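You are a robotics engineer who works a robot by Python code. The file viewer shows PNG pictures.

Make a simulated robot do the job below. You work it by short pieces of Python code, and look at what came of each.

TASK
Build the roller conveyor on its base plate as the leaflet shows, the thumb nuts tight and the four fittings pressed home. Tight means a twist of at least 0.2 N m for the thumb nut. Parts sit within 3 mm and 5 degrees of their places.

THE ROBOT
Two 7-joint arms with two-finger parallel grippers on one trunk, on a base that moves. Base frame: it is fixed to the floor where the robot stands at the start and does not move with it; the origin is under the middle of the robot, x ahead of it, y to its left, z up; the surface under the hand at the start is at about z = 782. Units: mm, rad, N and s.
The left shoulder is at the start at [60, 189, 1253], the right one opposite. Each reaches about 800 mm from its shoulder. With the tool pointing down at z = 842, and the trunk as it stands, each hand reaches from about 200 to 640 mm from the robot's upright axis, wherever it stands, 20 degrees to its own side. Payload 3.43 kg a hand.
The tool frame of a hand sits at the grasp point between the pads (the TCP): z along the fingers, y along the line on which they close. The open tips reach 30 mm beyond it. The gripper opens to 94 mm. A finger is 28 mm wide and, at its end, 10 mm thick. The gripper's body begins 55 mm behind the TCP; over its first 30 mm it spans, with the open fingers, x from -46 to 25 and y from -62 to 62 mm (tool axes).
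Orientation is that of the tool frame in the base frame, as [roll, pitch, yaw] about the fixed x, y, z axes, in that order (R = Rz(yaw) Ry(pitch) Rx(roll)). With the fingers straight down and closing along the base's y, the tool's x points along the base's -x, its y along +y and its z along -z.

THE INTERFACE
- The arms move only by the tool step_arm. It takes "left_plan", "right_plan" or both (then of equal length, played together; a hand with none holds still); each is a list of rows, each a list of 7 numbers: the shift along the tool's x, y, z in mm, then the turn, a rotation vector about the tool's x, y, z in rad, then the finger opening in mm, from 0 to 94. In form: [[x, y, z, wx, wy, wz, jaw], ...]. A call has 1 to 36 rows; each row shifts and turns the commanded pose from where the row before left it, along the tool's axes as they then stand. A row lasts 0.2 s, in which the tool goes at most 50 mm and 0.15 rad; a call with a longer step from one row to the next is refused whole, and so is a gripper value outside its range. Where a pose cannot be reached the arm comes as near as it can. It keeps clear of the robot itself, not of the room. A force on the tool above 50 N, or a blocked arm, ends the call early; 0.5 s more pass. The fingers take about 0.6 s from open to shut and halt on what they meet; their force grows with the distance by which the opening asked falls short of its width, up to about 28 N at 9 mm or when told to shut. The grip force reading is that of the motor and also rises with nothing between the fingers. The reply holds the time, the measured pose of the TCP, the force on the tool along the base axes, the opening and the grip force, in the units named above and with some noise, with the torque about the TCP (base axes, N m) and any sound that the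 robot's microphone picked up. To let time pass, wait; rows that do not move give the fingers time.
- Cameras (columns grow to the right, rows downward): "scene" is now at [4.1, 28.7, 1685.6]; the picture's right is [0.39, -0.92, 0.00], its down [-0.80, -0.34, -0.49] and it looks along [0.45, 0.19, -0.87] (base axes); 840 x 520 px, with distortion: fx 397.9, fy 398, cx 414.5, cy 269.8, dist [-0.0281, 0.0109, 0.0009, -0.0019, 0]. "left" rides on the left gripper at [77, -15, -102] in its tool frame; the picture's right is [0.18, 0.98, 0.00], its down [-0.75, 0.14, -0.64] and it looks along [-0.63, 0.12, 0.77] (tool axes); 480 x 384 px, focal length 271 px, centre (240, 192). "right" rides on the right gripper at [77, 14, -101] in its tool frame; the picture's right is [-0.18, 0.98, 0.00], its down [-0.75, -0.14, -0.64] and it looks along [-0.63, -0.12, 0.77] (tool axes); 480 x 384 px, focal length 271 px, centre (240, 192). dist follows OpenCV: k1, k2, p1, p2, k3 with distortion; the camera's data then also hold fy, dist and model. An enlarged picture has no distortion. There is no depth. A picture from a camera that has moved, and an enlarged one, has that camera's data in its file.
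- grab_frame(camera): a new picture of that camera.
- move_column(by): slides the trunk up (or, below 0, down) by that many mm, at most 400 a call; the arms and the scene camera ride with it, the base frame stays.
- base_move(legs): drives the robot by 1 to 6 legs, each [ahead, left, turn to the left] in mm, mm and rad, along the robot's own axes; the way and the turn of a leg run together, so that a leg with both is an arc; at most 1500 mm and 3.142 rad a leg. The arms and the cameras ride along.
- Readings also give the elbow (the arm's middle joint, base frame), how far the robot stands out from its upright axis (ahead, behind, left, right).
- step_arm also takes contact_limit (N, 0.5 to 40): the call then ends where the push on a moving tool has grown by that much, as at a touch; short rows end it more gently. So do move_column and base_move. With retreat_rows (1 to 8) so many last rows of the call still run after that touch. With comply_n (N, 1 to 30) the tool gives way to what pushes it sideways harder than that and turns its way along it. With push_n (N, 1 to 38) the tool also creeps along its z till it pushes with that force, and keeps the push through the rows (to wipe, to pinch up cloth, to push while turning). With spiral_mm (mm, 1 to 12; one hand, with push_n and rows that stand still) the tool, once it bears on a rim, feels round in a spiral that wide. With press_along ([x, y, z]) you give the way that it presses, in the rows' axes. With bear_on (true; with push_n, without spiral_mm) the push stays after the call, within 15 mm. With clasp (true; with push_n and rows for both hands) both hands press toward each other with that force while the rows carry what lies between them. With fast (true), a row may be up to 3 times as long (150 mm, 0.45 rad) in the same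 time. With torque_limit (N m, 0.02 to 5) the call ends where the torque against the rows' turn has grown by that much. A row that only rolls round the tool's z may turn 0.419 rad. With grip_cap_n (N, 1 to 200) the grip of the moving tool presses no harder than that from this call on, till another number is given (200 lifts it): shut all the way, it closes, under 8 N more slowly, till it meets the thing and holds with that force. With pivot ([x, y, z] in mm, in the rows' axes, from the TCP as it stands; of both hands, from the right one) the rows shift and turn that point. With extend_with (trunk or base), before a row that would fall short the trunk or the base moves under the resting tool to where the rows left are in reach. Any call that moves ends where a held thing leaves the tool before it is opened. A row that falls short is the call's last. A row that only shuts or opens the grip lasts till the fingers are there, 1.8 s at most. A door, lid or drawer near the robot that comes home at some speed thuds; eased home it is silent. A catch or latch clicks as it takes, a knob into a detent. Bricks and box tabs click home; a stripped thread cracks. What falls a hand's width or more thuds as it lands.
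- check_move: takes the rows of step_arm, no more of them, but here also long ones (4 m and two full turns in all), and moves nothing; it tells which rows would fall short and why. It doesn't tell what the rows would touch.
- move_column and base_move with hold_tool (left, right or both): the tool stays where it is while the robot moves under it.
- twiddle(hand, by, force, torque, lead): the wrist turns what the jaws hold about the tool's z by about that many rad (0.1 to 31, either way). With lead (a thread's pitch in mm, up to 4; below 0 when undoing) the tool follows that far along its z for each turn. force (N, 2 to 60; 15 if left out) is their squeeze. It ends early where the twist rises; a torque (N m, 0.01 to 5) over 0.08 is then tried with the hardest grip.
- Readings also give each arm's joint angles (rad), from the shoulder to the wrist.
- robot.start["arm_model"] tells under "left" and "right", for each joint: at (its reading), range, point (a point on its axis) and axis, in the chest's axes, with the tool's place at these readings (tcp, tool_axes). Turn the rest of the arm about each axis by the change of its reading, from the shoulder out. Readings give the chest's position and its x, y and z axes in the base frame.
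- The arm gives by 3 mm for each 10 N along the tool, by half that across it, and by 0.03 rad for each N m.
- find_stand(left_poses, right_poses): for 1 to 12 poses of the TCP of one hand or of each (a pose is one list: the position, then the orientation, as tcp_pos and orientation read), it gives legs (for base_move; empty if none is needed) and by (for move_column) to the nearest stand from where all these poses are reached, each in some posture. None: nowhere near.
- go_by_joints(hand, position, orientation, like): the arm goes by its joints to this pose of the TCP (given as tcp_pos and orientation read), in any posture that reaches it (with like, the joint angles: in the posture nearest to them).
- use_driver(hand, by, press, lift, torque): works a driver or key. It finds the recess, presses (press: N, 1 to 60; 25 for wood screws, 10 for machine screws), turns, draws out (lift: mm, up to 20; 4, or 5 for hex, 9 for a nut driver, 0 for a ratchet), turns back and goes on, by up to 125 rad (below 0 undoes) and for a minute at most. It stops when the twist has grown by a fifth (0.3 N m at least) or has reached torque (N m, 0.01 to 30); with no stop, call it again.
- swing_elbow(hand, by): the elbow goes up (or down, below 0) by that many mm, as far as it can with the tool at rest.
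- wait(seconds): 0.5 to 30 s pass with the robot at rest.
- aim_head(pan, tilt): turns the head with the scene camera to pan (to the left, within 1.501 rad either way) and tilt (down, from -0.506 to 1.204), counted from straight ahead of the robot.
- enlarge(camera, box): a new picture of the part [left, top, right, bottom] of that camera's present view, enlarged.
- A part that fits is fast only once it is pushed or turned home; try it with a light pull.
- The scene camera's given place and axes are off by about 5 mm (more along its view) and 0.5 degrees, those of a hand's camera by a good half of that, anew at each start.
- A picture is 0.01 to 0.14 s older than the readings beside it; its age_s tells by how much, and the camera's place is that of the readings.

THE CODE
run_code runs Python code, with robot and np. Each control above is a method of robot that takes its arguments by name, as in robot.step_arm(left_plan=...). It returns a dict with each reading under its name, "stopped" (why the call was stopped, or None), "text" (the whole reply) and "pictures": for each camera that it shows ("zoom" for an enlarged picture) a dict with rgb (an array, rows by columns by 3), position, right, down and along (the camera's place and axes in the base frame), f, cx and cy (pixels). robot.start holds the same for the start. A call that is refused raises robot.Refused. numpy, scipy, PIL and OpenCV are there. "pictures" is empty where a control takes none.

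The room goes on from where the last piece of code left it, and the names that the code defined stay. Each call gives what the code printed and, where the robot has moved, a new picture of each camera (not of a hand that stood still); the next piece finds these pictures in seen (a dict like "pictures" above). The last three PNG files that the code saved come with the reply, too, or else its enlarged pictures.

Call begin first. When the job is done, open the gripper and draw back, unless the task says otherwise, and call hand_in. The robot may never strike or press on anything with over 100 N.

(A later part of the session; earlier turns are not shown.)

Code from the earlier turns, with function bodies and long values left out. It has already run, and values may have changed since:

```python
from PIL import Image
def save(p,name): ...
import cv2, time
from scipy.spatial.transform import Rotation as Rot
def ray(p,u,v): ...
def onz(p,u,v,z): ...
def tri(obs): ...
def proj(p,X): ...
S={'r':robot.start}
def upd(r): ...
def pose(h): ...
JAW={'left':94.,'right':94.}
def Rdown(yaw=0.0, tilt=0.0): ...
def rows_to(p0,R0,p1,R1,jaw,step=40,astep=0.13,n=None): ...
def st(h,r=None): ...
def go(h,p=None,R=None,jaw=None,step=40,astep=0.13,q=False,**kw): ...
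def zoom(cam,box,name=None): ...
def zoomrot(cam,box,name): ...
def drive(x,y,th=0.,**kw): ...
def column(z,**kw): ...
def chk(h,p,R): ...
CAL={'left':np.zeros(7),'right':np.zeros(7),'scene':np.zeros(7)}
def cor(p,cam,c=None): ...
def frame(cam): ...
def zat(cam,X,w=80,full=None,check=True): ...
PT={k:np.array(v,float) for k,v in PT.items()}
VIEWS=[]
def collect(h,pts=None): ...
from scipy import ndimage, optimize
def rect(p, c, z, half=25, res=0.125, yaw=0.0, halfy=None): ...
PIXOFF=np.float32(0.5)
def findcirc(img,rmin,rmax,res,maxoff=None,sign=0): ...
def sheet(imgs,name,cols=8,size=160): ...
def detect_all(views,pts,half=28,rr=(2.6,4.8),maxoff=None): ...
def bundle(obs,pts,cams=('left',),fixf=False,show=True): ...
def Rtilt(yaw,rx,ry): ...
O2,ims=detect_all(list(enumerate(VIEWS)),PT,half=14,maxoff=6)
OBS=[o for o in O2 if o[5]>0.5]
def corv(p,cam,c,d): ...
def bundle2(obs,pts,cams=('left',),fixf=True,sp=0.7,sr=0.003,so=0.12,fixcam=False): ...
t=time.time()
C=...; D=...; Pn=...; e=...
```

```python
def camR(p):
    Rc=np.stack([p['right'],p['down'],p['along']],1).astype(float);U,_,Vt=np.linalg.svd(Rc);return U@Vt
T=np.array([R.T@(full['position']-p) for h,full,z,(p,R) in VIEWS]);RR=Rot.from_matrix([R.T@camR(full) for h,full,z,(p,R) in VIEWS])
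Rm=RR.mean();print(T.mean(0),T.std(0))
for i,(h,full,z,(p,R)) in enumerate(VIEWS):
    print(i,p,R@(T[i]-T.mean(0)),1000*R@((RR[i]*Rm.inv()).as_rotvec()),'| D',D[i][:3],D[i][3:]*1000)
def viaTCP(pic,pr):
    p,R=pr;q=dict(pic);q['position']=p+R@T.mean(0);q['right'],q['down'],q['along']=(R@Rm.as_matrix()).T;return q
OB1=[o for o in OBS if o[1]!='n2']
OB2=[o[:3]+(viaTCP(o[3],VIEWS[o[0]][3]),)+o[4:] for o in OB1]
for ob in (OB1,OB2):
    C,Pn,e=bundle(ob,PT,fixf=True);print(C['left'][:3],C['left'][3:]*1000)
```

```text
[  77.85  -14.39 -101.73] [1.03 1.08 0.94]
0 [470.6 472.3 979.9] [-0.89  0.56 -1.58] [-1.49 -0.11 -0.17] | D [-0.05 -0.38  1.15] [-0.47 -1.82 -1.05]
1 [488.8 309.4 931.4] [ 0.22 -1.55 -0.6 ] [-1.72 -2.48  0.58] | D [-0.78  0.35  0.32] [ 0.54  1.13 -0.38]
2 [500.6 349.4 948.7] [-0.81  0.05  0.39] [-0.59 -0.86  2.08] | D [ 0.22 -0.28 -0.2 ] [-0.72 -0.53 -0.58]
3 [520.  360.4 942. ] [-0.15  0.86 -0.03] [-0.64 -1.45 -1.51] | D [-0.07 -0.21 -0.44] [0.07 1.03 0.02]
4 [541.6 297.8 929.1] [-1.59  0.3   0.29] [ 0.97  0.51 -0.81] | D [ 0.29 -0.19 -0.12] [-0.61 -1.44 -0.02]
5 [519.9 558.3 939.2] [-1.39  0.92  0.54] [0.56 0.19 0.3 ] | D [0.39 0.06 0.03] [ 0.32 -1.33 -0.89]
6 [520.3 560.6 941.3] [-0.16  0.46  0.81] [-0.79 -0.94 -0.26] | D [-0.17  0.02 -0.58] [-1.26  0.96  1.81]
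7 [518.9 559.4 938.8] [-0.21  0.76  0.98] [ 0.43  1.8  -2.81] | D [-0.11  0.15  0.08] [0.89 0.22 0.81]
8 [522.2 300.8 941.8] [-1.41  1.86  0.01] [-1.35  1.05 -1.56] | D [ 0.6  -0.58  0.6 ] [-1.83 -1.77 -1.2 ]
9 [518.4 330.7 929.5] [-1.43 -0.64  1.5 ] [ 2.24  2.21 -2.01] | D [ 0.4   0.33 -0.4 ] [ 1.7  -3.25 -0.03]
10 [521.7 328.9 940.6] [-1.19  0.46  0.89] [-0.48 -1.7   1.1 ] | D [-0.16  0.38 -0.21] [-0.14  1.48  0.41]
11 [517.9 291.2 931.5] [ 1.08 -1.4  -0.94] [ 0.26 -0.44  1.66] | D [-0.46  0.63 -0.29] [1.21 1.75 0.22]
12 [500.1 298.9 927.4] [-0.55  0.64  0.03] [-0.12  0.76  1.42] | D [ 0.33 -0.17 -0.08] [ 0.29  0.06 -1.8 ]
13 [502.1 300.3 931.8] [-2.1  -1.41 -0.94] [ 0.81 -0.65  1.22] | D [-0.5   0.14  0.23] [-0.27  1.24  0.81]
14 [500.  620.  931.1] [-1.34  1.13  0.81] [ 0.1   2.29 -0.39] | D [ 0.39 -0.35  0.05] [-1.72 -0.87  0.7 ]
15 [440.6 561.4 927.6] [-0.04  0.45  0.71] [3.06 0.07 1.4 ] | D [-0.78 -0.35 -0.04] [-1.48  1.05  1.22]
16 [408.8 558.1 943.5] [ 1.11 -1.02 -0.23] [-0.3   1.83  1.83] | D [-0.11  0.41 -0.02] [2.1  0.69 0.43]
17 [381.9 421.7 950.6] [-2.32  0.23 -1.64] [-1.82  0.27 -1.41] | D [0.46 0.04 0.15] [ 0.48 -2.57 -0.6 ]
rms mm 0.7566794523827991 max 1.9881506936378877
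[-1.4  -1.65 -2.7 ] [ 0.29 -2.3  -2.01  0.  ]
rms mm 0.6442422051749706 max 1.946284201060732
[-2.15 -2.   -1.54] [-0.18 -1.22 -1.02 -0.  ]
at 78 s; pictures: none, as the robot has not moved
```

```python
go('left',[460,400,1000],Rdown(0))
print(S['r']['left_joint angles'])
r=upd(robot.go_by_joints(hand='left',position=[490,330,990],orientation=[np.pi,0,np.pi],like=[-0.1,0.3,0.7,1.67,0,0.47,0.1]));st('left');print(r['left_joint angles'])
CMD={'left':(np.array([490.,330,990]),Rdown(0)),'right':pose('right')}
def mv(h,p=None,R=None,jaw=None,d=None,step=40,astep=0.13,q=False,hold=0,n=None,**kw):
    p0,R0=CMD[h]
    p=p0.copy() if p is None else np.array(p,float); R=R0 if R is None else R
    if d is not None: p=p+np.array(d,float)
    if jaw is not None: JAW[h]=float(jaw)
    rows=rows_to(p0,R0,p,R,JAW[h],step,astep,n)+[[0,0,0,0,0,0,JAW[h]]]*hold
    while rows:
        r=upd(robot.step_arm(**{h+'_plan':rows[:36]},**kw)); rows=rows[36:]
        if r['stopped']: break
    pm,Rm_=pose(h)
    if r['stopped'] or np.linalg.norm(pm-p)>5 or any(k in kw for k in('push_n','comply_n')):
        CMD[h]=(pm,Rm_); 
        if not r['stopped'] and not kw: print('SHORT',p,pm)
    else: CMD[h]=(p,R)
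    if not q or r['stopped']: st(h,r)
    for l in r['text'].split('\n'):
        if not any(l.startswith(s) for s in('t:','left_','right_','trunk','robot x','stands','chest','head','left joints','right joints')): print('  >>',l)
    return r
def viaPose(pic,p,R):
    q=dict(pic);q['position']=p+R@TM;q['right'],q['down'],q['along']=(R@RM).T;return q
TM=T.mean(0);RM=Rm.as_matrix()
def hole(cam,k,pr=None,full=None,rr=(2.6,4.8),X=None,mo=8):
    X=PT[k] if X is None else X
    z=zat(cam,X,full=full)
    if z is None: return None
    if pr is not None: z=viaPose(z,*pr)
    img,back=rect(cor(z,cam),X,X[2],14);s,j,i_,r_=findcirc(img,*rr,0.125,mo);return back(j,i_),s
for dd in [(0,0,-50),(10,0,0),(-10,0,0),(0,10,0),(0,-10,0),(1,0,0),(1,0,0),(-1,0,0),(-1,0,0),(0,0.5,0),(0,0.5,0),(0,-1,0)]:
    mv('left',d=dd,q=True,hold=2)
    print(dd,pose('left')[0]-CMD['left'][0],hole('left','y2b',CMD['left'])[0]-PT['y2b'],hole('left','r2b',CMD['left'])[0]-PT['r2b'])
```

```text
left t 80.7 p [445.1, 400.6, 990.5] o [3.087, 0.025, 3.138] F [0.2, -0.2, 1.0] T [-0.02, 0.0, 0.01] w 94.0 g 0.0 stop None
[0.021, 0.764, -0.258, 2.412, 2.88, -0.202, -2.913]
left t 84.2 p [490.0, 329.1, 990.6] o [3.14, 0.003, -3.141] F [-0.2, -0.3, -0.5] T [0.01, 0.02, 0.01] w 94.0 g 0.0 stop None
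[-0.15, 0.874, -0.48, 2.293, -0.003, 0.45, 0.15]
(0, 0, -50) [-1.5 -1.6 -0.3] [1.69 0.3  0.  ] [1.92 0.29 0.  ]
(10, 0, 0) [ 0.1  0.1 -1. ] [ 1.84 -0.33  0.  ] [ 2.2  -0.35  0.  ]
(-10, 0, 0) [-1.   0.8 -1.4] [ 0.87 -0.53  0.  ] [ 1.08 -0.53  0.  ]
(0, 10, 0) [0.1 0.6 0.5] [ 0.65 -1.62  0.  ] [ 0.64 -1.62  0.  ]
(0, -10, 0) [ 1.4  0.  -0.7] [ 0.41 -0.75  0.  ] [ 0.72 -0.75  0.  ]
(1, 0, 0) [ 0.2 -0.2 -1.1] [ 0.31 -0.73  0.  ] [ 0.47 -0.74  0.  ]
(1, 0, 0) [-0.3 -0.1 -0.2] [0.13 0.19 0.  ] [0.17 0.18 0.  ]
(-1, 0, 0) [-0.3 -0.4 -1.9] [ 0.77 -0.1   0.  ] [ 1.04 -0.1   0.  ]
(-1, 0, 0) [ 0.2  1.3 -0.9] [ 0.71 -0.25  0.  ] [ 0.85 -0.25  0.  ]
(0, 0.5, 0) [ 0.3  0.8 -0.9] [0.63 0.24 0.  ] [0.82 0.22 0.  ]
(0, 0.5, 0) [ 0.2 -0.6 -0.5] [ 0.61 -0.44  0.  ] [ 0.69 -0.45  0.  ]
(0, -1, 0) [ 0.3  0.7 -0.9] [ 0.73 -0.27  0.  ] [ 0.85 -0.27  0.  ]
at 94 s; pictures: scene, left, 267_zoom.png, 270_zoom.png, 272_zoom.png
```

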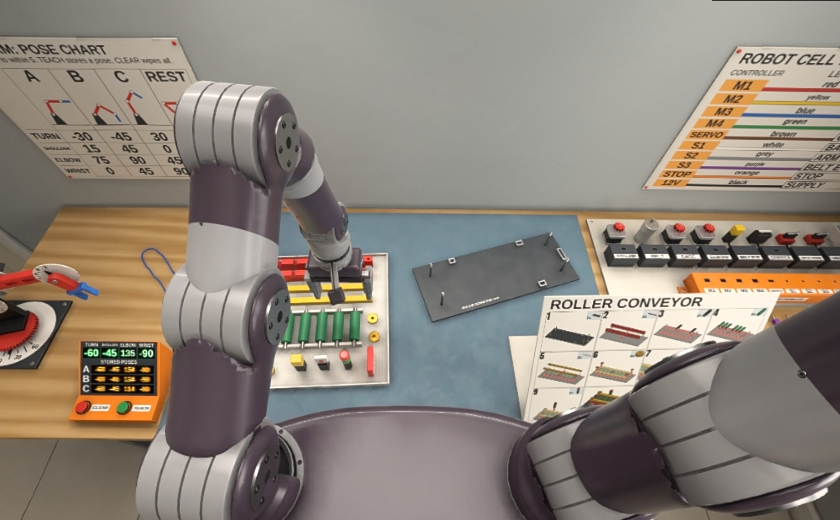

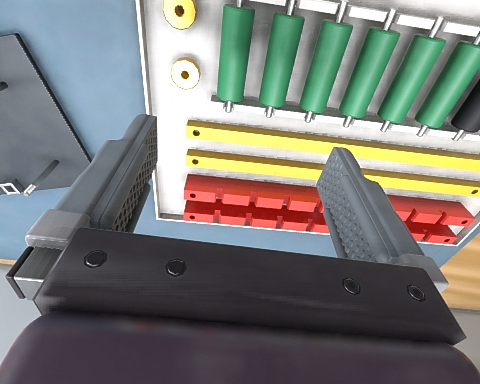

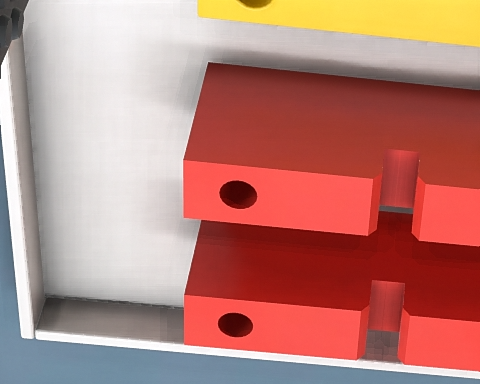

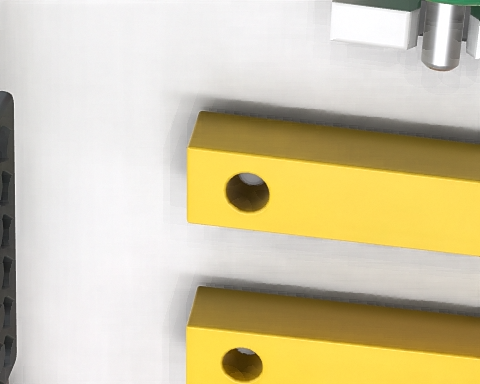

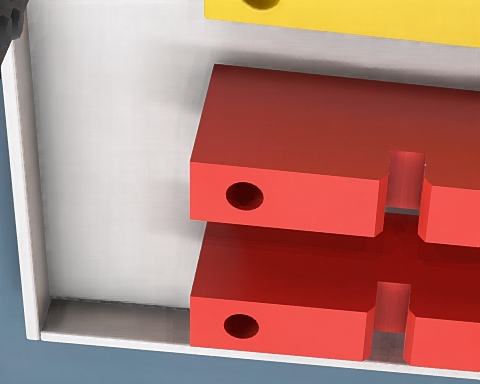

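```python
mv('left',[520,250,1060],Rdown(0))
def redrive(x,y,th=0.,**kw):
    r=drive(x,y,th,**kw)
    for h in CMD: CMD[h]=pose(h)
    return r
redrive(68,-60)
print(pose('left')[0],pose('right')[0])
mv('left',[560,100,1060],Rdown(0.3))
mv('left',[540,120,930],Rdown(0.3),hold=2)
PP=dict(sFL=(607,145,830),sNL=(526,119,830),sFR=(704,-164,830),sNR=(625,-190,830),k1=(652,88,795),k2=(711,-94,795),k3=(676,-201,795),k4=(587,-134,795))
PP={k:np.array(v,float) for k,v in PP.items()}
f=frame('left')
for k,n in (('sFL','a'),('sNL','b'),('k1','c')):
    z=zat('left',PP[k]-[0,0,10],full=f,w=100)
    if z is not None: save(z,n+'.png')
```

```text
left t 95.4 p [518.7, 248.8, 1060.3] o [3.138, 0.003, -3.141] F [0.1, -0.4, -0.3] T [-0.03, 0.0, -0.02] w 94.0 g 0.2 stop None
base [69.4, -62.5, 0.003] None chest [68.1, -66.4, 1197.7] t 97.7
[ 518.2   -7.2 1059.5] [ 222.2 -542.4 1148. ]
left t 98.9 p [562.8, 101.2, 1059.5] o [-3.137, -0.001, -2.839] F [0.2, 0.6, -0.1] T [0.04, 0.01, -0.03] w 94.0 g 0.0 stop None
left t 100.3 p [540.3, 121.7, 928.1] o [-3.139, -0.001, -2.839] F [-0.7, 0.9, -1.0] T [-0.01, -0.01, -0.02] w 94.0 g 0.0 stop None
at 100 s; pictures: scene, right, left, a.png, b.png
```

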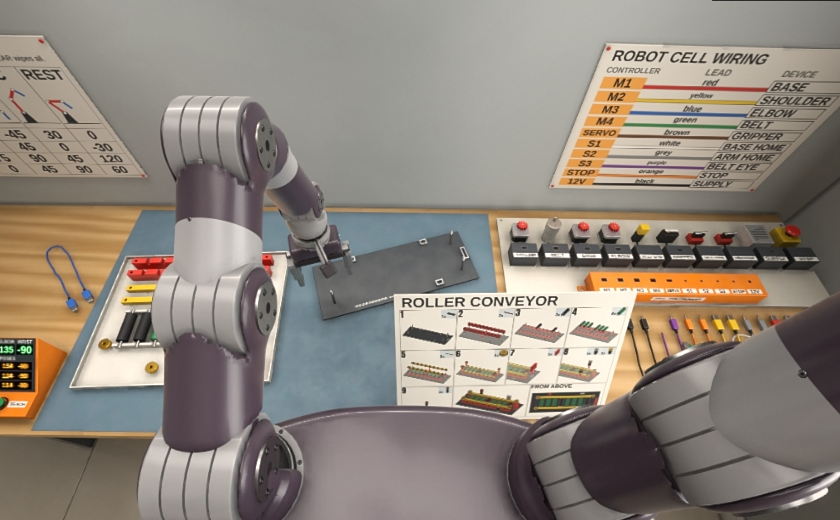

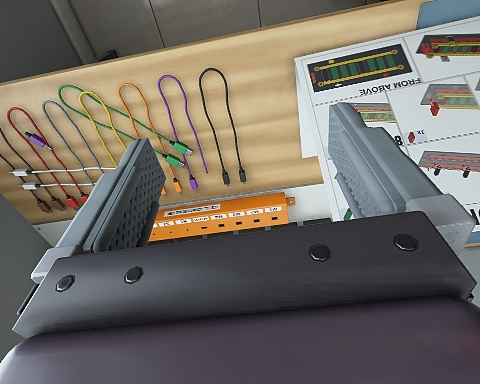

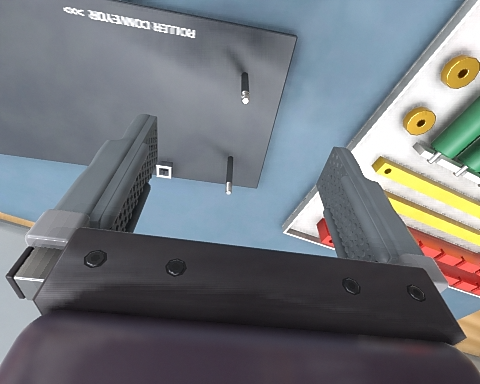

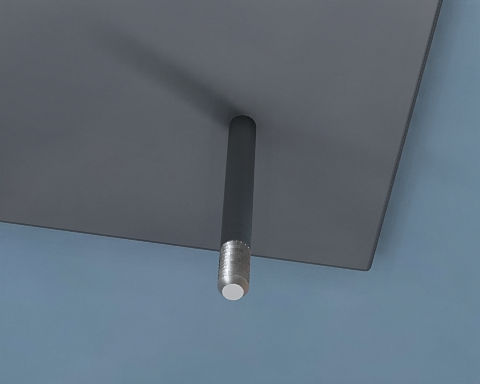

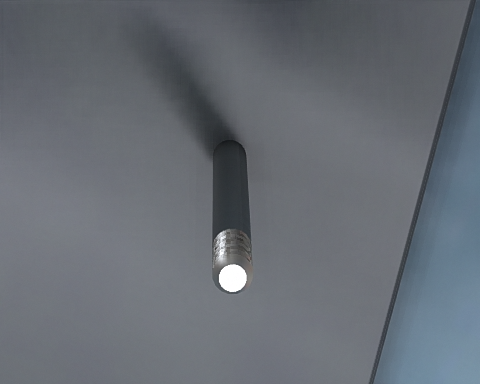

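```python
VP=[]
def avgpose(pic,h):
    # mean of the camera's own reading and the TCP reading
    p,R=pose(h);a=viaPose(pic,p,R);q=dict(pic)
    q['position']=(np.array(pic['position'])+a['position'])/2
    Rr=Rot.from_matrix([camR(pic),camR(a)]).mean().as_matrix();q['right'],q['down'],q['along']=Rr.T;return q
def collect2(h,pts,store,w=80):
    full=frame(h);z={}
    for k,X in pts.items():
        p=zat(h,X,full=full,w=w)
        if p is not None: z[k]=avgpose(p,h)
    store.append((h,avgpose(full,h),z,pose(h)));print(len(store)-1,list(z))
ALL={**PP,**{k:PT[k] for k in('y2b','y1b','r1b','r2b','n3')}}
collect2('left',ALL,VP)
for p,yaw in [([570,130,920],-0.8),([580,150,930],-1.3),([590,60,960],-1.3),([620,-60,930],-1.3),([620,-110,920],-0.5),([590,-120,930],0.3),([600,-20,930],0.3),([600,-40,950],1.85),([590,80,920],1.85),([590,100,910],1.0),([580,100,900],0.3)]:
    mv('left',p,Rdown(yaw),q=True,hold=2);collect2('left',ALL,VP)
print(S['r']['left_joint angles'])
```

```text
0 ['sFL', 'sNL', 'y2b', 'n3']
1 ['sFL', 'sNL', 'k1']
2 ['sFL', 'k1']
3 ['k1', 'k2', 'k4']
4 ['sFR', 'sNR', 'k2', 'k3', 'k4']
5 ['sFR', 'k2', 'k3', 'k4']
6 ['sFL', 'sNR', 'k2', 'k4']
7 ['sNL', 'sFR', 'k1', 'r1b']
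8 ['sFL', 'sNL']
9 ['sFL', 'sNL', 'k1']
10 ['sFL', 'sNL', 'k1', 'y1b']
11 ['sFL', 'sNL', 'k1', 'y2b', 'y1b']
[-0.061, 1.026, 0.049, 1.557, -0.002, 0.513, 0.356]
at 120 s; pictures: scene, left, 345_zoom.png, 346_zoom.png, 347_zoom.png
```

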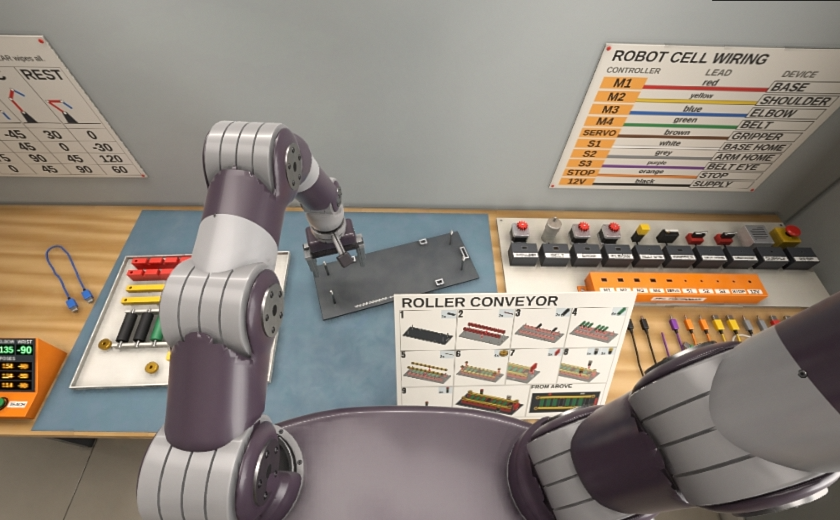

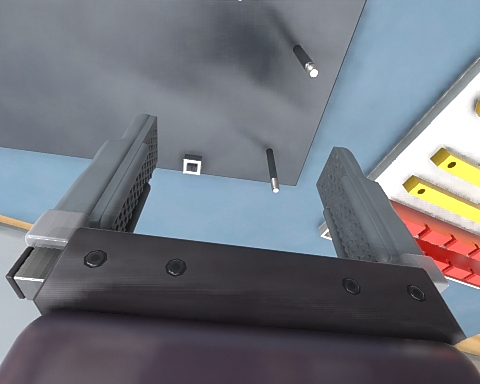

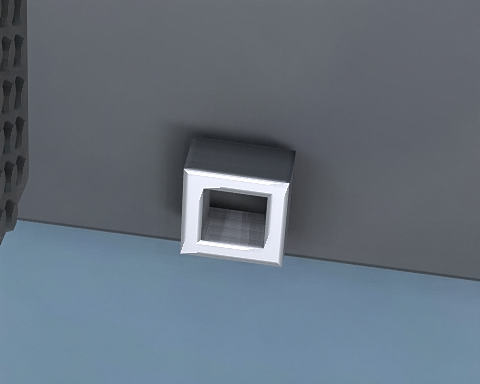

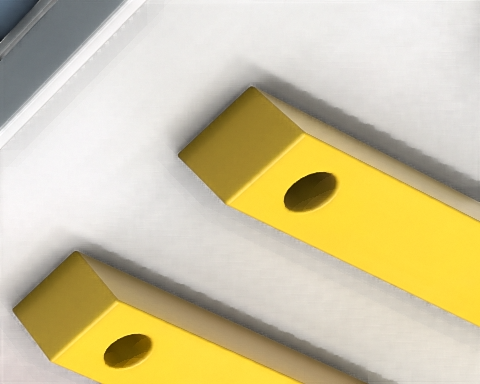

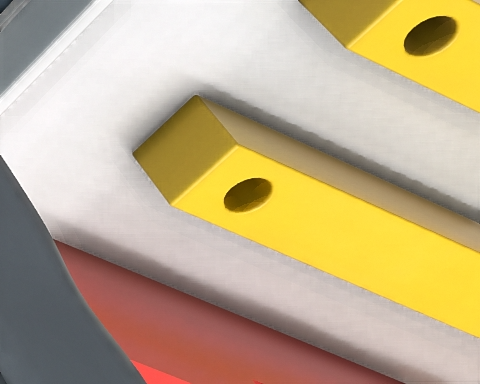

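```python
PYAW=0.305
def findrect(img,hx,hy,res,maxoff=10,sign=-1):
    # rectangle outline, half sizes hx (rows) and hy (cols) ranges; bright inside if sign=-1
    g=cv2.GaussianBlur(img.astype(np.float32).mean(2),(0,0),1.2)
    gx=cv2.Sobel(g,cv2.CV_32F,1,0)/8;gy=cv2.Sobel(g,cv2.CV_32F,0,1)/8
    gx=sign*gx/(np.abs(gx)+8);gy=sign*gy/(np.abs(gy)+8);best=(-9,)
    H,W=g.shape;Y,X=np.mgrid[:H,:W];msk=np.hypot(X-W/2,Y-H/2)<maxoff/res
    a0=int(np.mean(hx)/res*0.8);b0=int(np.mean(hy)/res*0.8)
    GX=cv2.blur(gx,(1,2*a0+1));GY=cv2.blur(gy,(2*b0+1,1))
    sa={a:np.roll(GY,-a,0)-np.roll(GY,a,0) for a in range(int(hx[0]/res),int(hx[1]/res)+1)}
    sb={b:np.roll(GX,-b,1)-np.roll(GX,b,1) for b in range(int(hy[0]/res),int(hy[1]/res)+1)}
    A=np.stack(list(sa.values()));B=np.stack(list(sb.values()))
    sc=(A.max(0)+B.max(0))/4*msk;i,j=np.unravel_index(sc.argmax(),sc.shape)
    return float(sc[i,j]),j,i,list(sa)[A[:,i,j].argmax()],list(sb)[B[:,i,j].argmax()]
KS=dict(k1=((5.5,8.5),(5.5,8.5)),k2=((5.5,8.5),(6.5,10.5)),k4=((5.5,8.5),(6.5,10.5)),k3=((14,22),(4,8)))
def detect(q,k,X,mo=8):
    half=14 if k[0]!='k' else (30 if k=='k3' else 20)
    img,back=rect(q,X,X[2],half,yaw=PYAW);im=img.copy()
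    if k[0]=='k':
        s,j,i,a,b=findrect(img,*KS[k],0.125,mo);cv2.rectangle(im,(j-b,i-a),(j+b,i+a),(255,0,0),1);r=(a/8,b/8)
    else:
        s,j,i,r=findcirc(img,*((1.6,2.4) if k[0]=='s' else (2.6,4.8)),0.125,mo,sign=-1 if k[0]=='s' else 0);cv2.circle(im,(int(j),int(i)),int(r),(255,0,0),1);r=round(r/8,2)
    return back(j,i),s,r,im
def detect_views(store,pts,base=100,mo=8):
    obs=[];ims=[]
    for vi,(h,full,z,_) in enumerate(store):
        for k,p in z.items():
            q=cor(p,h);X,s,r,im=detect(q,k,pts[k],mo)
            obs.append((base+vi,k,h,p,proj(q,X),s,r,X));im=cv2.resize(im,(160,160),interpolation=cv2.INTER_AREA);cv2.putText(im,f'{len(obs)-1} {k} {s:.2f}',(2,14),0,0.5,(0,255,0),1);ims.append(im)
    return obs,ims
z=VP[11][2]['sFL'];q=cor(z,'left')
for k in('sFL','sNL','sFR','sNR'): ALL[k][2]=838
OP,ims=detect_views(VP,ALL,mo=11)
sheet(ims,'a.png')
for n,o in enumerate(OP): print(n,o[0],o[1],round(o[5],2),o[6],o[7])
```

```text
0 100 sFL 0.81 2.08 [616.86 148.31 838.  ]
1 100 sNL 0.9 2.09 [532.95 120.62 838.  ]
2 100 y2b 0.88 3.62 [541.81 295.34 799.57]
3 100 n3 0.7 3.5 [488.8  281.5  798.64]
4 101 sFL 0.86 2.09 [616.57 143.64 838.  ]
5 101 sNL 0.87 2.09 [532.28 115.88 838.  ]
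6 101 k1 0.77 (7.75, 7.625) [656.8   86.89 795.  ]
7 102 sFL 0.89 2.08 [612.31 141.22 838.  ]
8 102 k1 0.79 (7.625, 7.5) [653.59  85.88 795.  ]
9 103 k1 0.78 (7.625, 7.5) [654.44  87.33 795.  ]
10 103 k2 0.75 (7.5, 9.5) [715.22 -97.   795.  ]
11 103 k4 0.77 (7.125, 9.125) [ 588.83 -138.14  795.  ]
12 104 sFR 0.45 2.21 [ 707.86 -161.21  838.  ]
13 104 sNR 0.33 1.47 [ 632.75 -193.42  838.  ]
14 104 k2 0.77 (7.125, 9.5) [713.91 -94.92 795.  ]
15 104 k3 0.71 (18.375, 6.125) [ 679.63 -203.79  795.  ]
16 104 k4 0.78 (7.125, 9.125) [ 587.56 -136.18  795.  ]
17 105 sFR 0.45 1.19 [ 708.6  -163.77  838.  ]
18 105 k2 0.74 (7.25, 9.5) [716.72 -92.59 795.  ]
19 105 k3 0.72 (18.875, 6.125) [ 682.59 -201.94  795.  ]
20 105 k4 0.75 (7.125, 9.0) [ 589.65 -134.08  795.  ]
21 106 sFL 0.64 1.57 [608.09 138.96 838.  ]
22 106 sNR 0.64 2.07 [ 636.09 -191.72  838.  ]
23 106 k2 0.72 (7.125, 9.5) [715.27 -91.74 795.  ]
24 106 k4 0.72 (7.125, 9.5) [ 588.95 -133.12  795.  ]
25 107 sNL 0.82 2.09 [529.6  127.94 838.  ]
26 107 sFR 0.44 2.45 [ 707.84 -161.91  838.  ]
27 107 k1 0.76 (7.625, 7.625) [654.91  91.67 795.  ]
28 107 r1b 0.87 3.44 [644.11 302.1  815.63]
29 108 sFL 0.55 1.34 [608.41 152.59 838.  ]
30 108 sNL 0.5 1.93 [530.77 115.71 838.  ]
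31 109 sFL 0.86 2.09 [608.99 151.39 838.  ]
32 109 sNL 0.74 2.08 [525.05 123.77 838.  ]
33 109 k1 0.77 (7.625, 7.625) [653.01  89.37 795.  ]
34 110 sFL 0.88 2.1 [611.88 150.55 838.  ]
35 110 sNL 0.85 2.1 [527.62 122.83 838.  ]
36 110 k1 0.77 (7.625, 7.375) [653.95  88.88 795.  ]
37 110 y1b 0.86 3.64 [575.14 295.9  799.55]
38 111 sFL 0.82 2.09 [616.02 149.48 838.  ]
39 111 sNL 0.89 2.1 [531.4  121.67 838.  ]
40 111 k1 0.74 (7.625, 7.75) [656.35  88.32 795.  ]
41 111 y2b 0.87 3.6 [542.21 294.31 799.57]
42 111 y1b 0.86 3.62 [576.23 296.17 799.55]
at 120 s; pictures: a.png
```

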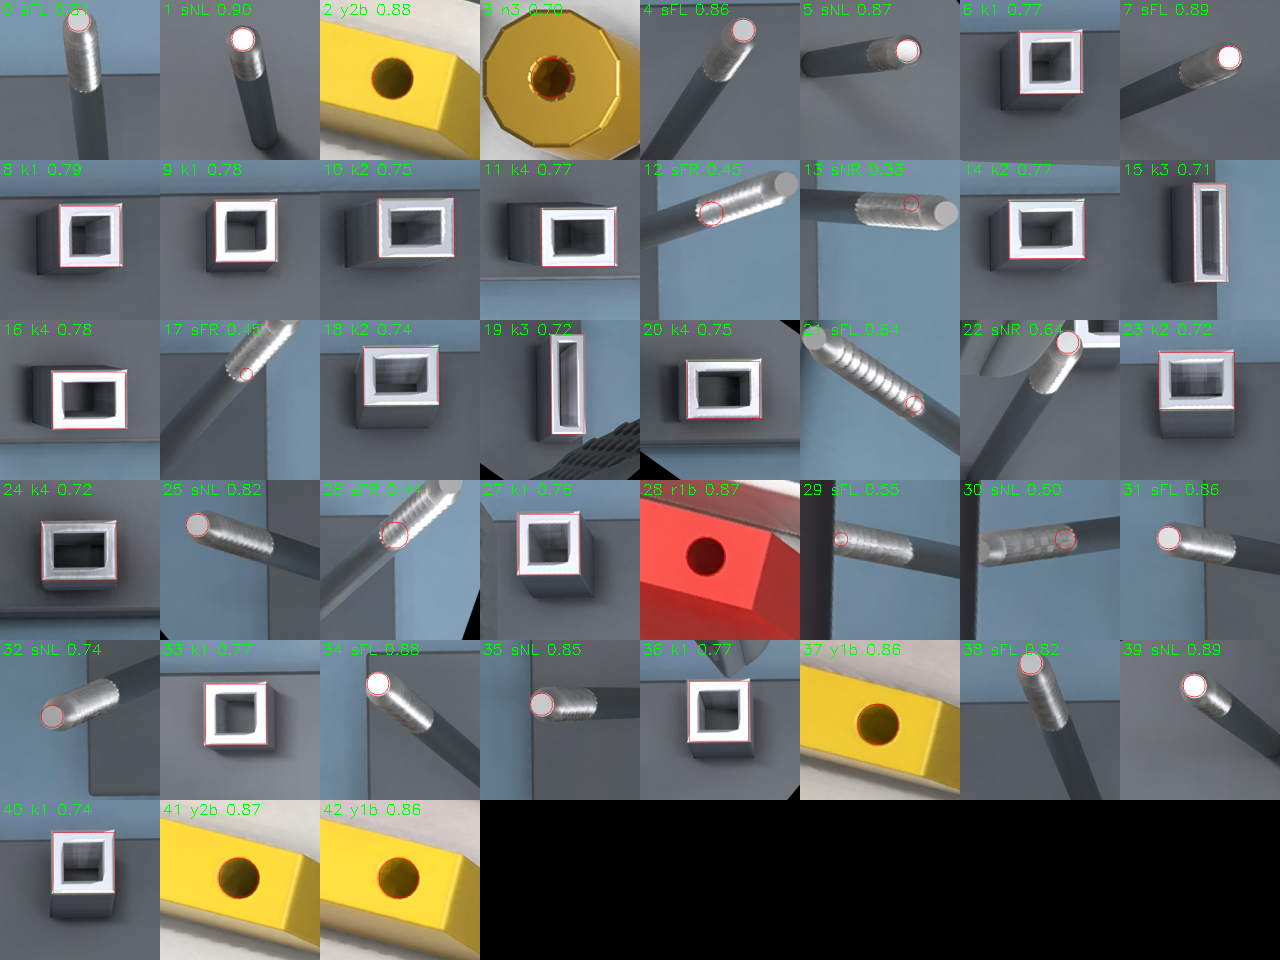

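```python
def tri_obs(obs,k):
    return tri([(cor(o[3],o[2]),*o[4]) for o in obs if o[1]==k])
g=[o for o in OP if o[5]>0.7]
for k in('sFL','sNL','k1','k2','k3','k4'):
    X,e=tri_obs(g,k);print(k,X,e);ALL[k]=X
u=np.array([np.sin(PYAW),-np.cos(PYAW),0])
ALL['sFR']=ALL['sFL']+324.6*u;ALL['sNR']=ALL['sNL']+324.6*u
OP,ims=detect_views(VP,ALL,mo=5);sheet(ims,'a.png')
def avgp(pic,pr):
    a=viaPose(pic,*pr);q=dict(pic);q['position']=(np.array(pic['position'])+a['position'])/2
    q['right'],q['down'],q['along']=Rot.from_matrix([camR(pic),camR(a)]).mean().as_matrix().T;return q
OB3=[o[:3]+(avgp(o[3],VIEWS[o[0]][3]),)+o[4:] for o in OB1]
good=[o for n,o in enumerate(OP) if o[5]>0.62 and n not in(29,30)]
PA={**PT,**ALL}
C,Pn,e,D=bundle2(OB3+good,PA,sp=0.5,sr=0.001,so=0.08);print(C['left'][:3],C['left'][3:]*1000)
for k in Pn: print(k,Pn[k])
print(np.std([D[v] for v in D],0)*[1,1,1,1000,1000,1000])
for a,b in(('sFL','sFR'),('sNL','sNR'),('sFL','sNL'),('sFR','sNR'),('r1a','r1b'),('y1a','y1b')):
    d=Pn[b]-Pn[a];print(a,b,np.linalg.norm(d),np.arctan2(d[0],-d[1]))
```

```text
sFL [609.9  144.91 846.8 ] [0.41 1.16 0.75 0.32 0.72 0.42]
sNL [529.93 118.52 847.11] [0.32 0.99 0.71 0.41 0.93 0.31]
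k1 [652.54  88.15 799.53] [1.24 0.99 0.13 0.62 0.39 0.71 0.67]
k2 [711.92 -92.75 799.83] [0.27 0.65 0.92 0.57]
k3 [ 677.25 -197.72  802.35] [0.73 0.73]
k4 [ 587.96 -133.36  799.59] [0.21 0.55 0.76 0.44]
rms 0.02229995821469917 max 0.08019344316028647 cost 39.561388701918986
sd cam [0.2  0.5  0.51] [0.79 0.66 0.53 0.01]
[-1.91 -1.52 -1.65] [ 2.07 -1.81  0.86  0.  ]
k1 [652.53  88.03 799.2 ]
k2 [712.33 -92.99 798.58]
k3 [ 678.43 -199.3   799.25]
k4 [ 588.28 -133.48  798.48]
n1 [413.91 621.33 798.86]
n3 [489.29 280.08 798.6 ]
n4 [443.75 273.28 798.68]
r1a [626.77 623.16 815.63]
r1b [644.04 299.53 815.62]
r2a [592.8  621.34 815.63]
r2b [610.09 297.72 815.62]
sFL [609.9  144.55 846.66]
sNL [530.1  118.36 846.68]
sNR [ 631.46 -190.5   845.65]
y1a [558.78 619.43 799.5 ]
y1b [576.08 295.88 799.47]
y2a [524.84 617.6  799.51]
y2b [542.12 294.07 799.47]
[0.39 0.28 0.38 0.42 0.5  0.45]
Traceback (most recent call last):
  File "code26", line 20, in <module>
    d=Pn[b]-Pn[a];print(a,b,np.linalg.norm(d),np.arctan2(d[0],-d[1]))
      ~~^^^
KeyError: 'sFR'
at 120 s; pictures: a.png
```

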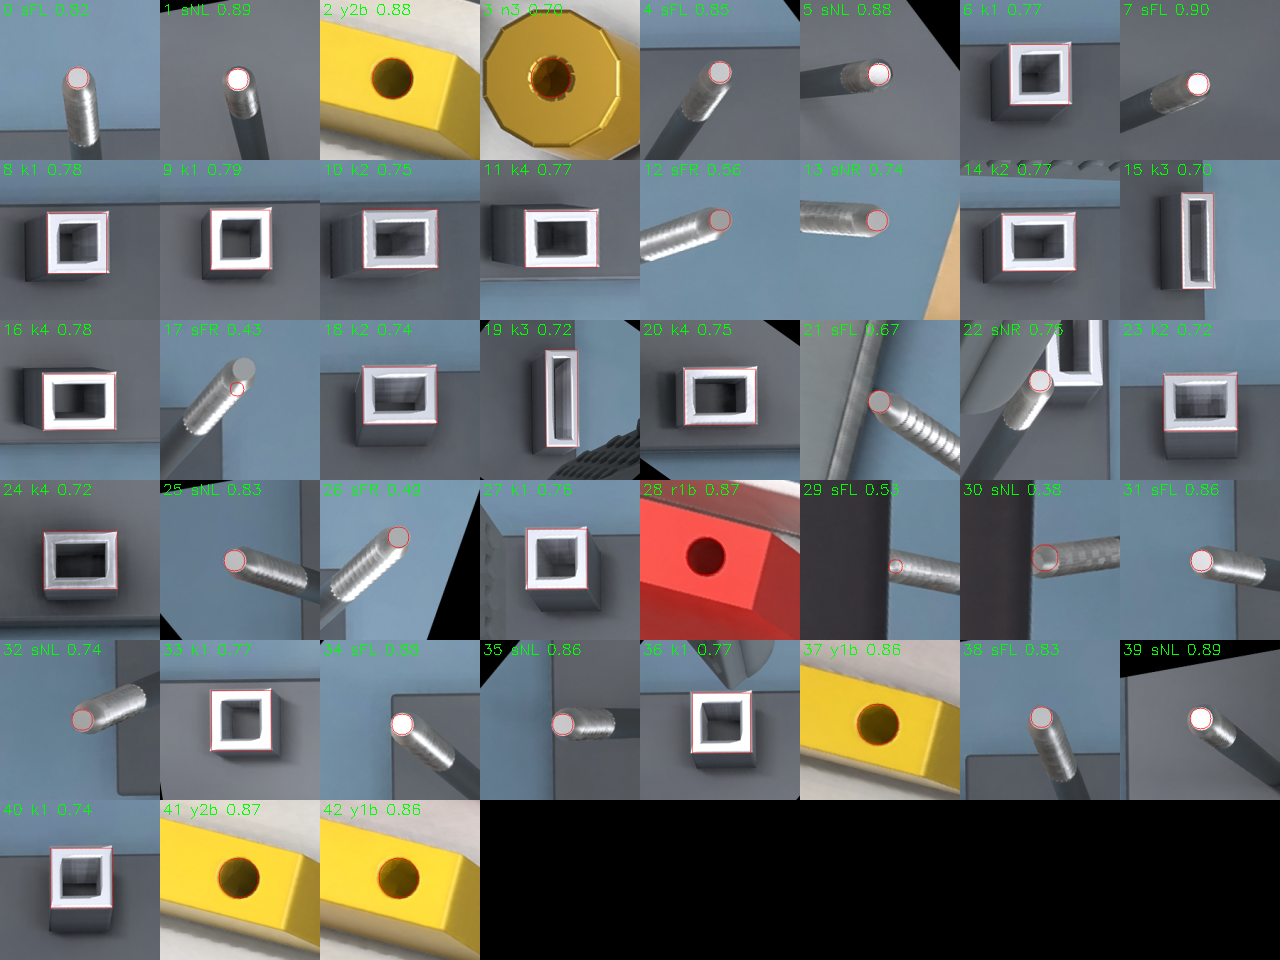

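```python
CAL.update(C);PA.update(Pn);PYAW=0.3171
u=np.array([np.sin(PYAW),-np.cos(PYAW),0]);v=np.array([np.cos(PYAW),np.sin(PYAW),0])
PA['sFR']=PA['sFL']+324.0*u;PA['sNR']=PA['sNL']+324.0*u
PLK={k:PA[k] for k in('sFL','sNL','sFR','sNR','k1','k2','k3','k4')}
VS=[]
mv('left',[600,0,930],Rdown(-0.5),q=True)
for p,yaw in [([630,-90,930],-0.3),([635,-80,930],-0.9),([600,-130,910],-0.4),([590,-130,920],-1.3),([600,-100,930],0.0)]:
    mv('left',p,Rdown(yaw),q=True,hold=2);collect2('left',PLK,VP)
mv('left',[560,150,980],Rdown(0),q=True)
mv('left',[330,450,1050],Rdown(0),q=True)
def collectS(pts):
    full=frame('scene');z={}
    for k,X in pts.items():
        p=zat('scene',X,full=full,w=140)
        if p is not None: z[k]=p
    VS.append(('scene',full,z,None));print(len(VS)-1,list(z))
SP={k:PA[k] for k in list(PLK)+['r1b','r2b','y1b','y2b','r1a','y2a']}
collectS(SP)
OS,ims=detect_views(VS,PA,200,mo=12);sheet(ims,'a.png')
for n,o in enumerate(OS): print(n,o[0],o[1],round(o[5],2),o[6],o[7]-PA[o[1]])
OP,ims=detect_views(VP,PA,mo=4);sheet(ims[43:],'b.png')
```

```text
12 ['sFR', 'k1', 'k2', 'k4']
13 ['sFR', 'k2', 'k3', 'k4']
14 ['sNR', 'k2', 'k3', 'k4']
15 ['sNR', 'k2', 'k3', 'k4']
16 ['k1', 'k2', 'k4']
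0 ['sFL', 'sNL', 'sFR', 'sNR', 'k1', 'k2', 'k3', 'k4', 'r1b', 'r2b', 'y1b', 'y2b', 'r1a', 'y2a']
0 200 sFL 0.77 1.94 [-3.3  11.34  0.  ]
1 200 sNL 0.82 1.98 [-3.   11.67  0.  ]
2 200 sFR 0.18 2.78 [-5.95  1.22  0.  ]
3 200 sNR 0.5 2.04 [-6.58  1.7   0.  ]
4 200 k1 0.6 (7.5, 7.5) [-3.82 11.24  0.  ]
5 200 k2 0.48 (7.125, 6.5) [-5.76 10.34  0.  ]
6 200 k3 0.34 (18.125, 4.0) [-6.   10.27  0.  ]
7 200 k4 0.53 (7.125, 7.0) [-4.42 11.05  0.  ]
8 200 r1b 0.69 3.34 [-2.25 11.67  0.  ]
9 200 r2b 0.68 3.36 [-2.1  11.82  0.  ]
10 200 y1b 0.62 3.52 [-2.01 12.17  0.  ]
11 200 y2b 0.6 3.51 [-1.78 12.3   0.  ]
12 200 r1a 0.23 3.31 [11.87 -2.41  0.  ]
13 200 y2a 0.18 3.03 [ 5.1  10.16  0.  ]
at 135 s; pictures: scene, left, a.png, b.png
```

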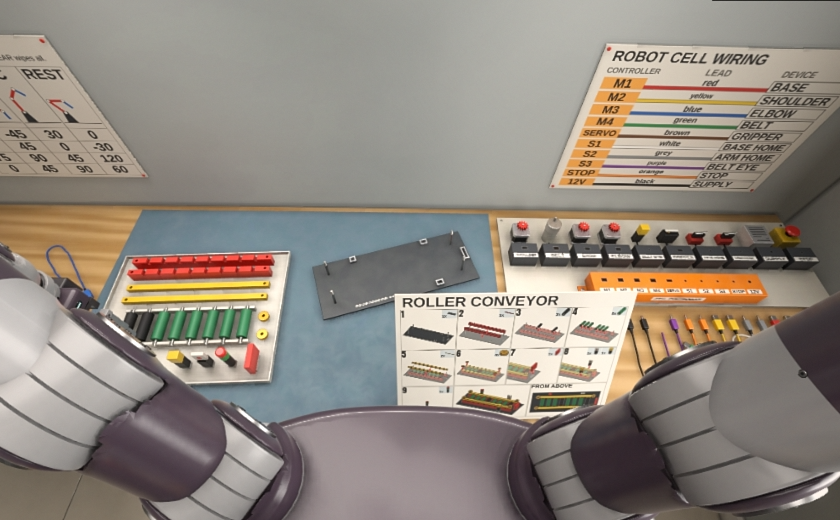

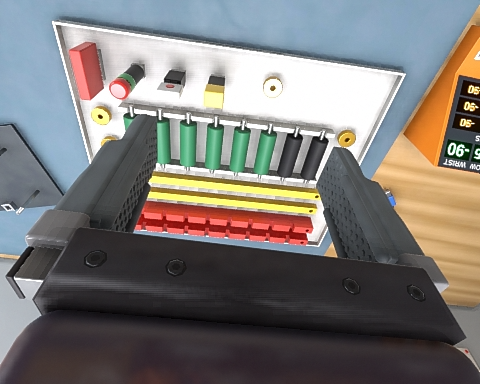

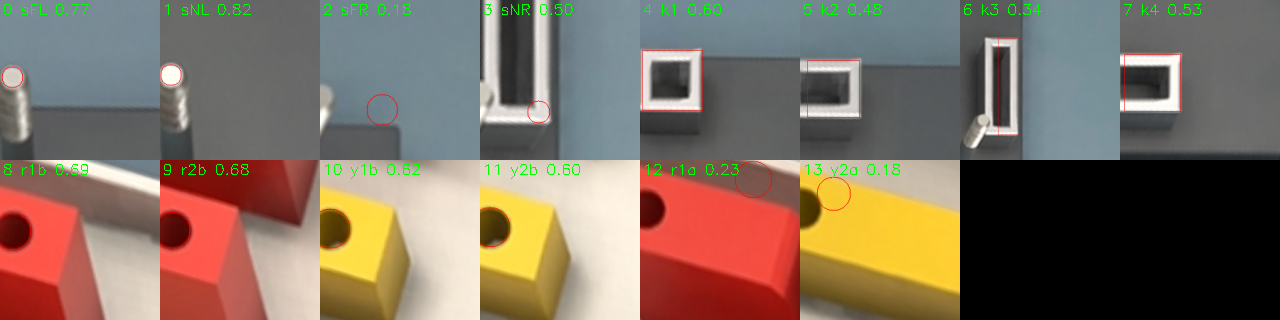

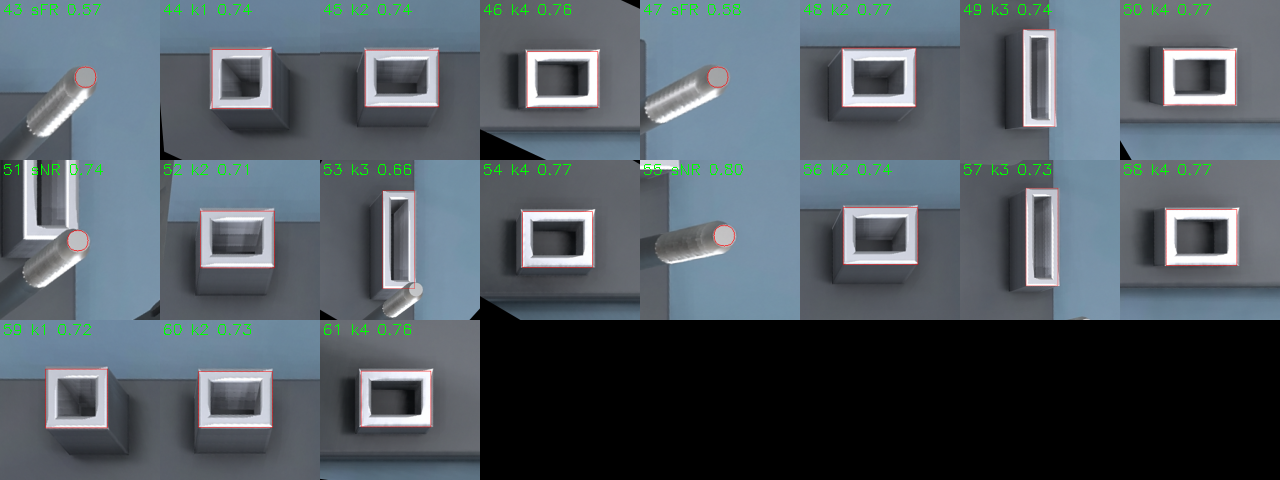

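```python
def fitcam(obs,pts,cam,sig=(5,5,5,.01,.01,.01,1e-5),c0=None):
    c0=CAL[cam] if c0 is None else c0
    def res(c):
        out=[]
        for o in obs:
            q=cor(o[3],cam,c);X=pts[o[1]];out.append((proj(q,X)-o[4])/q['f']*np.linalg.norm(X-q['position'])/0.15)
        return np.concatenate(out+[(c-c0)/np.array(sig)])
    s=optimize.least_squares(res,c0,x_scale=np.array(sig),loss='soft_l1',f_scale=2);return s.x,s.fun[:-7].reshape(-1,2)*0.15
CAL['scene'],e=fitcam([OS[i] for i in(0,1,4,8,9,10,11)],PA,'scene')
OS,ims=detect_views(VS,PA,200,mo=4);sheet(ims,'a.png')
CAL['scene'],e=fitcam([o for o in OS if o[5]>0.45],PA,'scene',c0=np.zeros(7));print(CAL['scene'][:3],CAL['scene'][3:]*1000);print(e.T)
good=[o for n,o in enumerate(OP) if o[5]>0.47 and n not in(29,30,17)]
C,Pn,e,D=bundle2(OB3+good+[o for o in OS if o[5]>0.45],PA,cams=('left','scene'),sp=0.5,sr=0.001,so=0.06);print(C['left'][:3],C['left'][3:]*1000,C['scene'][:3],C['scene'][3:]*1000)
for k in Pn: print(k,Pn[k])
for a,b in(('sFL','sFR'),('sNL','sNR'),('sFL','sNL'),('sFR','sNR'),('r1a','r1b'),('y1a','y1b')):
    d=Pn[b]-Pn[a];print(a,b,np.linalg.norm(d),np.arctan2(d[0],-d[1]))
```

```text
[ 5.97  0.49 -2.34] [ 4.85  6.52 -7.43 -0.  ]
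[[ 0.01  0.03 -0.16 -0.09 -0.    0.26 -0.13  0.3  -0.03 -0.05 -0.01 -0.04 -0.05  0.08]
 [-0.09 -0.03  0.03 -0.03  0.09 -0.09  0.05  0.38 -0.15 -0.13 -0.11 -0.01  0.09  0.1 ]]
rms 0.024938147939177445 max 0.11745834713564265 cost 70.00214784533104
sd cam [0.16 0.46 0.49] [0.6  0.51 0.44 0.01]
[-1.94 -1.58 -1.57] [ 2.16 -1.93  0.73 -0.  ] [ 6.22  1.   -2.02] [ 5.28  6.12 -7.31 -0.  ]
k1 [652.62  87.96 799.14]
k2 [712.   -92.72 798.95]
k3 [ 678.52 -199.14  799.23]
k4 [ 588.27 -133.23  798.75]
n1 [413.97 621.41 798.65]
n3 [489.26 280.03 798.48]
n4 [443.73 273.23 798.58]
r1a [626.91 623.22 815.44]
r1b [644.04 299.46 815.44]
r2a [592.91 621.4  815.45]
r2b [610.08 297.65 815.46]
sFL [609.97 144.53 846.56]
sFR [ 711.21 -163.47  846.24]
sNL [530.13 118.3  846.57]
sNR [ 631.34 -189.83  846.11]
y1a [558.89 619.48 799.32]
y1b [576.05 295.82 799.34]
y2a [524.93 617.65 799.33]
y2b [542.1  294.02 799.34]
sFL sFR 324.2076395496035 0.3175951680557377
sNL sNR 324.3292991809689 0.317352021110592
sFL sNL 84.0358665753021 -1.2534489749648152
sFR sNR 84.11488111617656 -1.2520044379956565
r1a r1b 324.2147057904704 0.05287930426002151
y1a y1b 324.1169146997168 0.0529919937220178
at 135 s; pictures: a.png
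```

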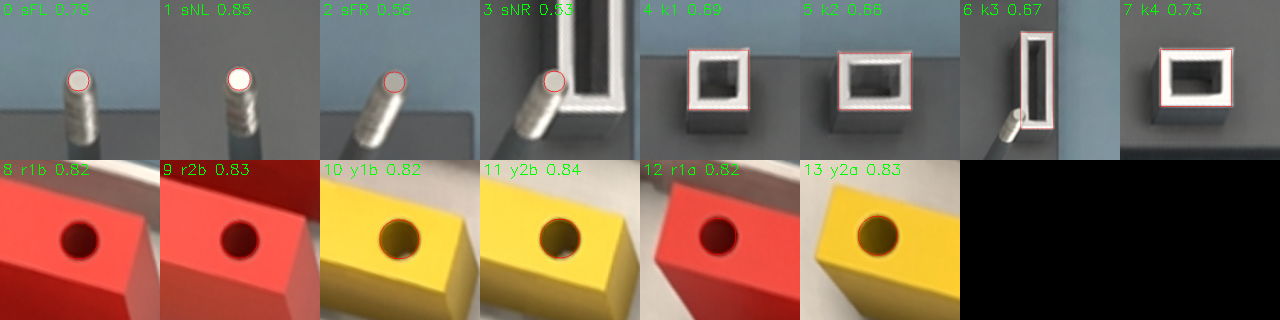

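```python
CAL.update(C);PA.update(Pn);PYAW=0.3174
u=np.array([np.sin(PYAW),-np.cos(PYAW),0]);v=np.array([np.cos(PYAW),np.sin(PYAW),0])
PC=np.mean([PA[k] for k in('sFL','sNL','sFR','sNR')],0);PC[2]=0
def PL(a,b,z): return PC+a*u+b*v+np.array([0,0,z])
def toPL(X): d=np.array(X)-PC; return np.array([d@u,d@v,d[2]])
for k in PLK: print(k,toPL(PA[k]))
def rectplane(p,O,ex,ey,hx,hy,res=0.125):
    # picture right = ex, picture down = ey
    a=np.arange(-hx,hx+1e-6,res);b=np.arange(-hy,hy+1e-6,res);B,A=np.meshgrid(b,a,indexing='ij')
    X=O+A[...,None]*np.array(ex)+B[...,None]*np.array(ey)
    uv=proj(p,X.reshape(-1,3)).reshape(A.shape+(2,)).astype(np.float32)-PIXOFF
    return cv2.remap(np.asarray(p['rgb']).astype(np.uint8),uv[...,0],uv[...,1],cv2.INTER_LINEAR)
def grid(img,hx,hy,res,step=10,col=(0,255,255),lines=True):
    im=img.copy();ov=im.copy()
    for a in np.arange(-np.floor(hx/step)*step,hx+.01,step):
        c=int(round((a+hx)/res));cv2.line(ov,(c,0),(c,im.shape[0] if lines else 12),col,1);cv2.putText(im,f'{a:g}',(c+2,12),0,0.4,col,1);cv2.putText(ov,f'{a:g}',(c+2,12),0,0.4,col,1)
    for b in np.arange(-np.floor(hy/step)*step,hy+.01,step):
        c=int(round((b+hy)/res));cv2.line(ov,(0,c),(im.shape[1] if lines else 12,c),col,1);cv2.putText(im,f'{b:g}',(2,c-2),0,0.4,col,1);cv2.putText(ov,f'{b:g}',(2,c-2),0,0.4,col,1)
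    return cv2.addWeighted(im,0.6,ov,0.4,0)
mv('left',[450,250,1120],Rdown(0),q=True)
mv('left',[520,90,1200],Rdown(0,-1.3),jaw=24,hold=4)
p,R=pose('left');print(R)
z=cor(zat('scene',p-R[:,2]*10,w=140),'scene')
im=rectplane(z,p-R[:,0]*14,-R[:,1],-R[:,2],70,70,0.2);Image.fromarray(grid(im,70,70,0.2)).save('a.png');save(z,'b.png')
```

```text
sFL [-162.13   42.01  846.56]
sNL [-162.14  -42.03  846.57]
sFR [162.08  42.07 846.24]
sNR [162.19 -42.05 846.11]
k1 [-95.08  64.87 799.14]
k2 [ 95.1   64.89 798.95]
k3 [185.77  -0.13 799.23]
k4 [ 94.97 -65.3  798.75]
SHORT [ 520.   90. 1200.] [ 499.2  140.2 1177.8]
left t 140.1 p [499.2, 140.2, 1177.8] o [-3.134, 0.908, 3.141] F [0.0, -0.3, -0.5] T [0.01, 0.0, 0.01] w 24.3 g 0.1 stop None
  >> left hand out of reach, approached as far as the arm can: row 8 (row 8: joint 2, 5 at its end (1 is at the shoulder); short by 20.0 mm and 0.14 rad)
[[-0.62  0.01  0.79]
 [ 0.    1.   -0.01]
 [-0.79 -0.   -0.62]]
at 140 s; pictures: scene, left, a.png, b.png
```

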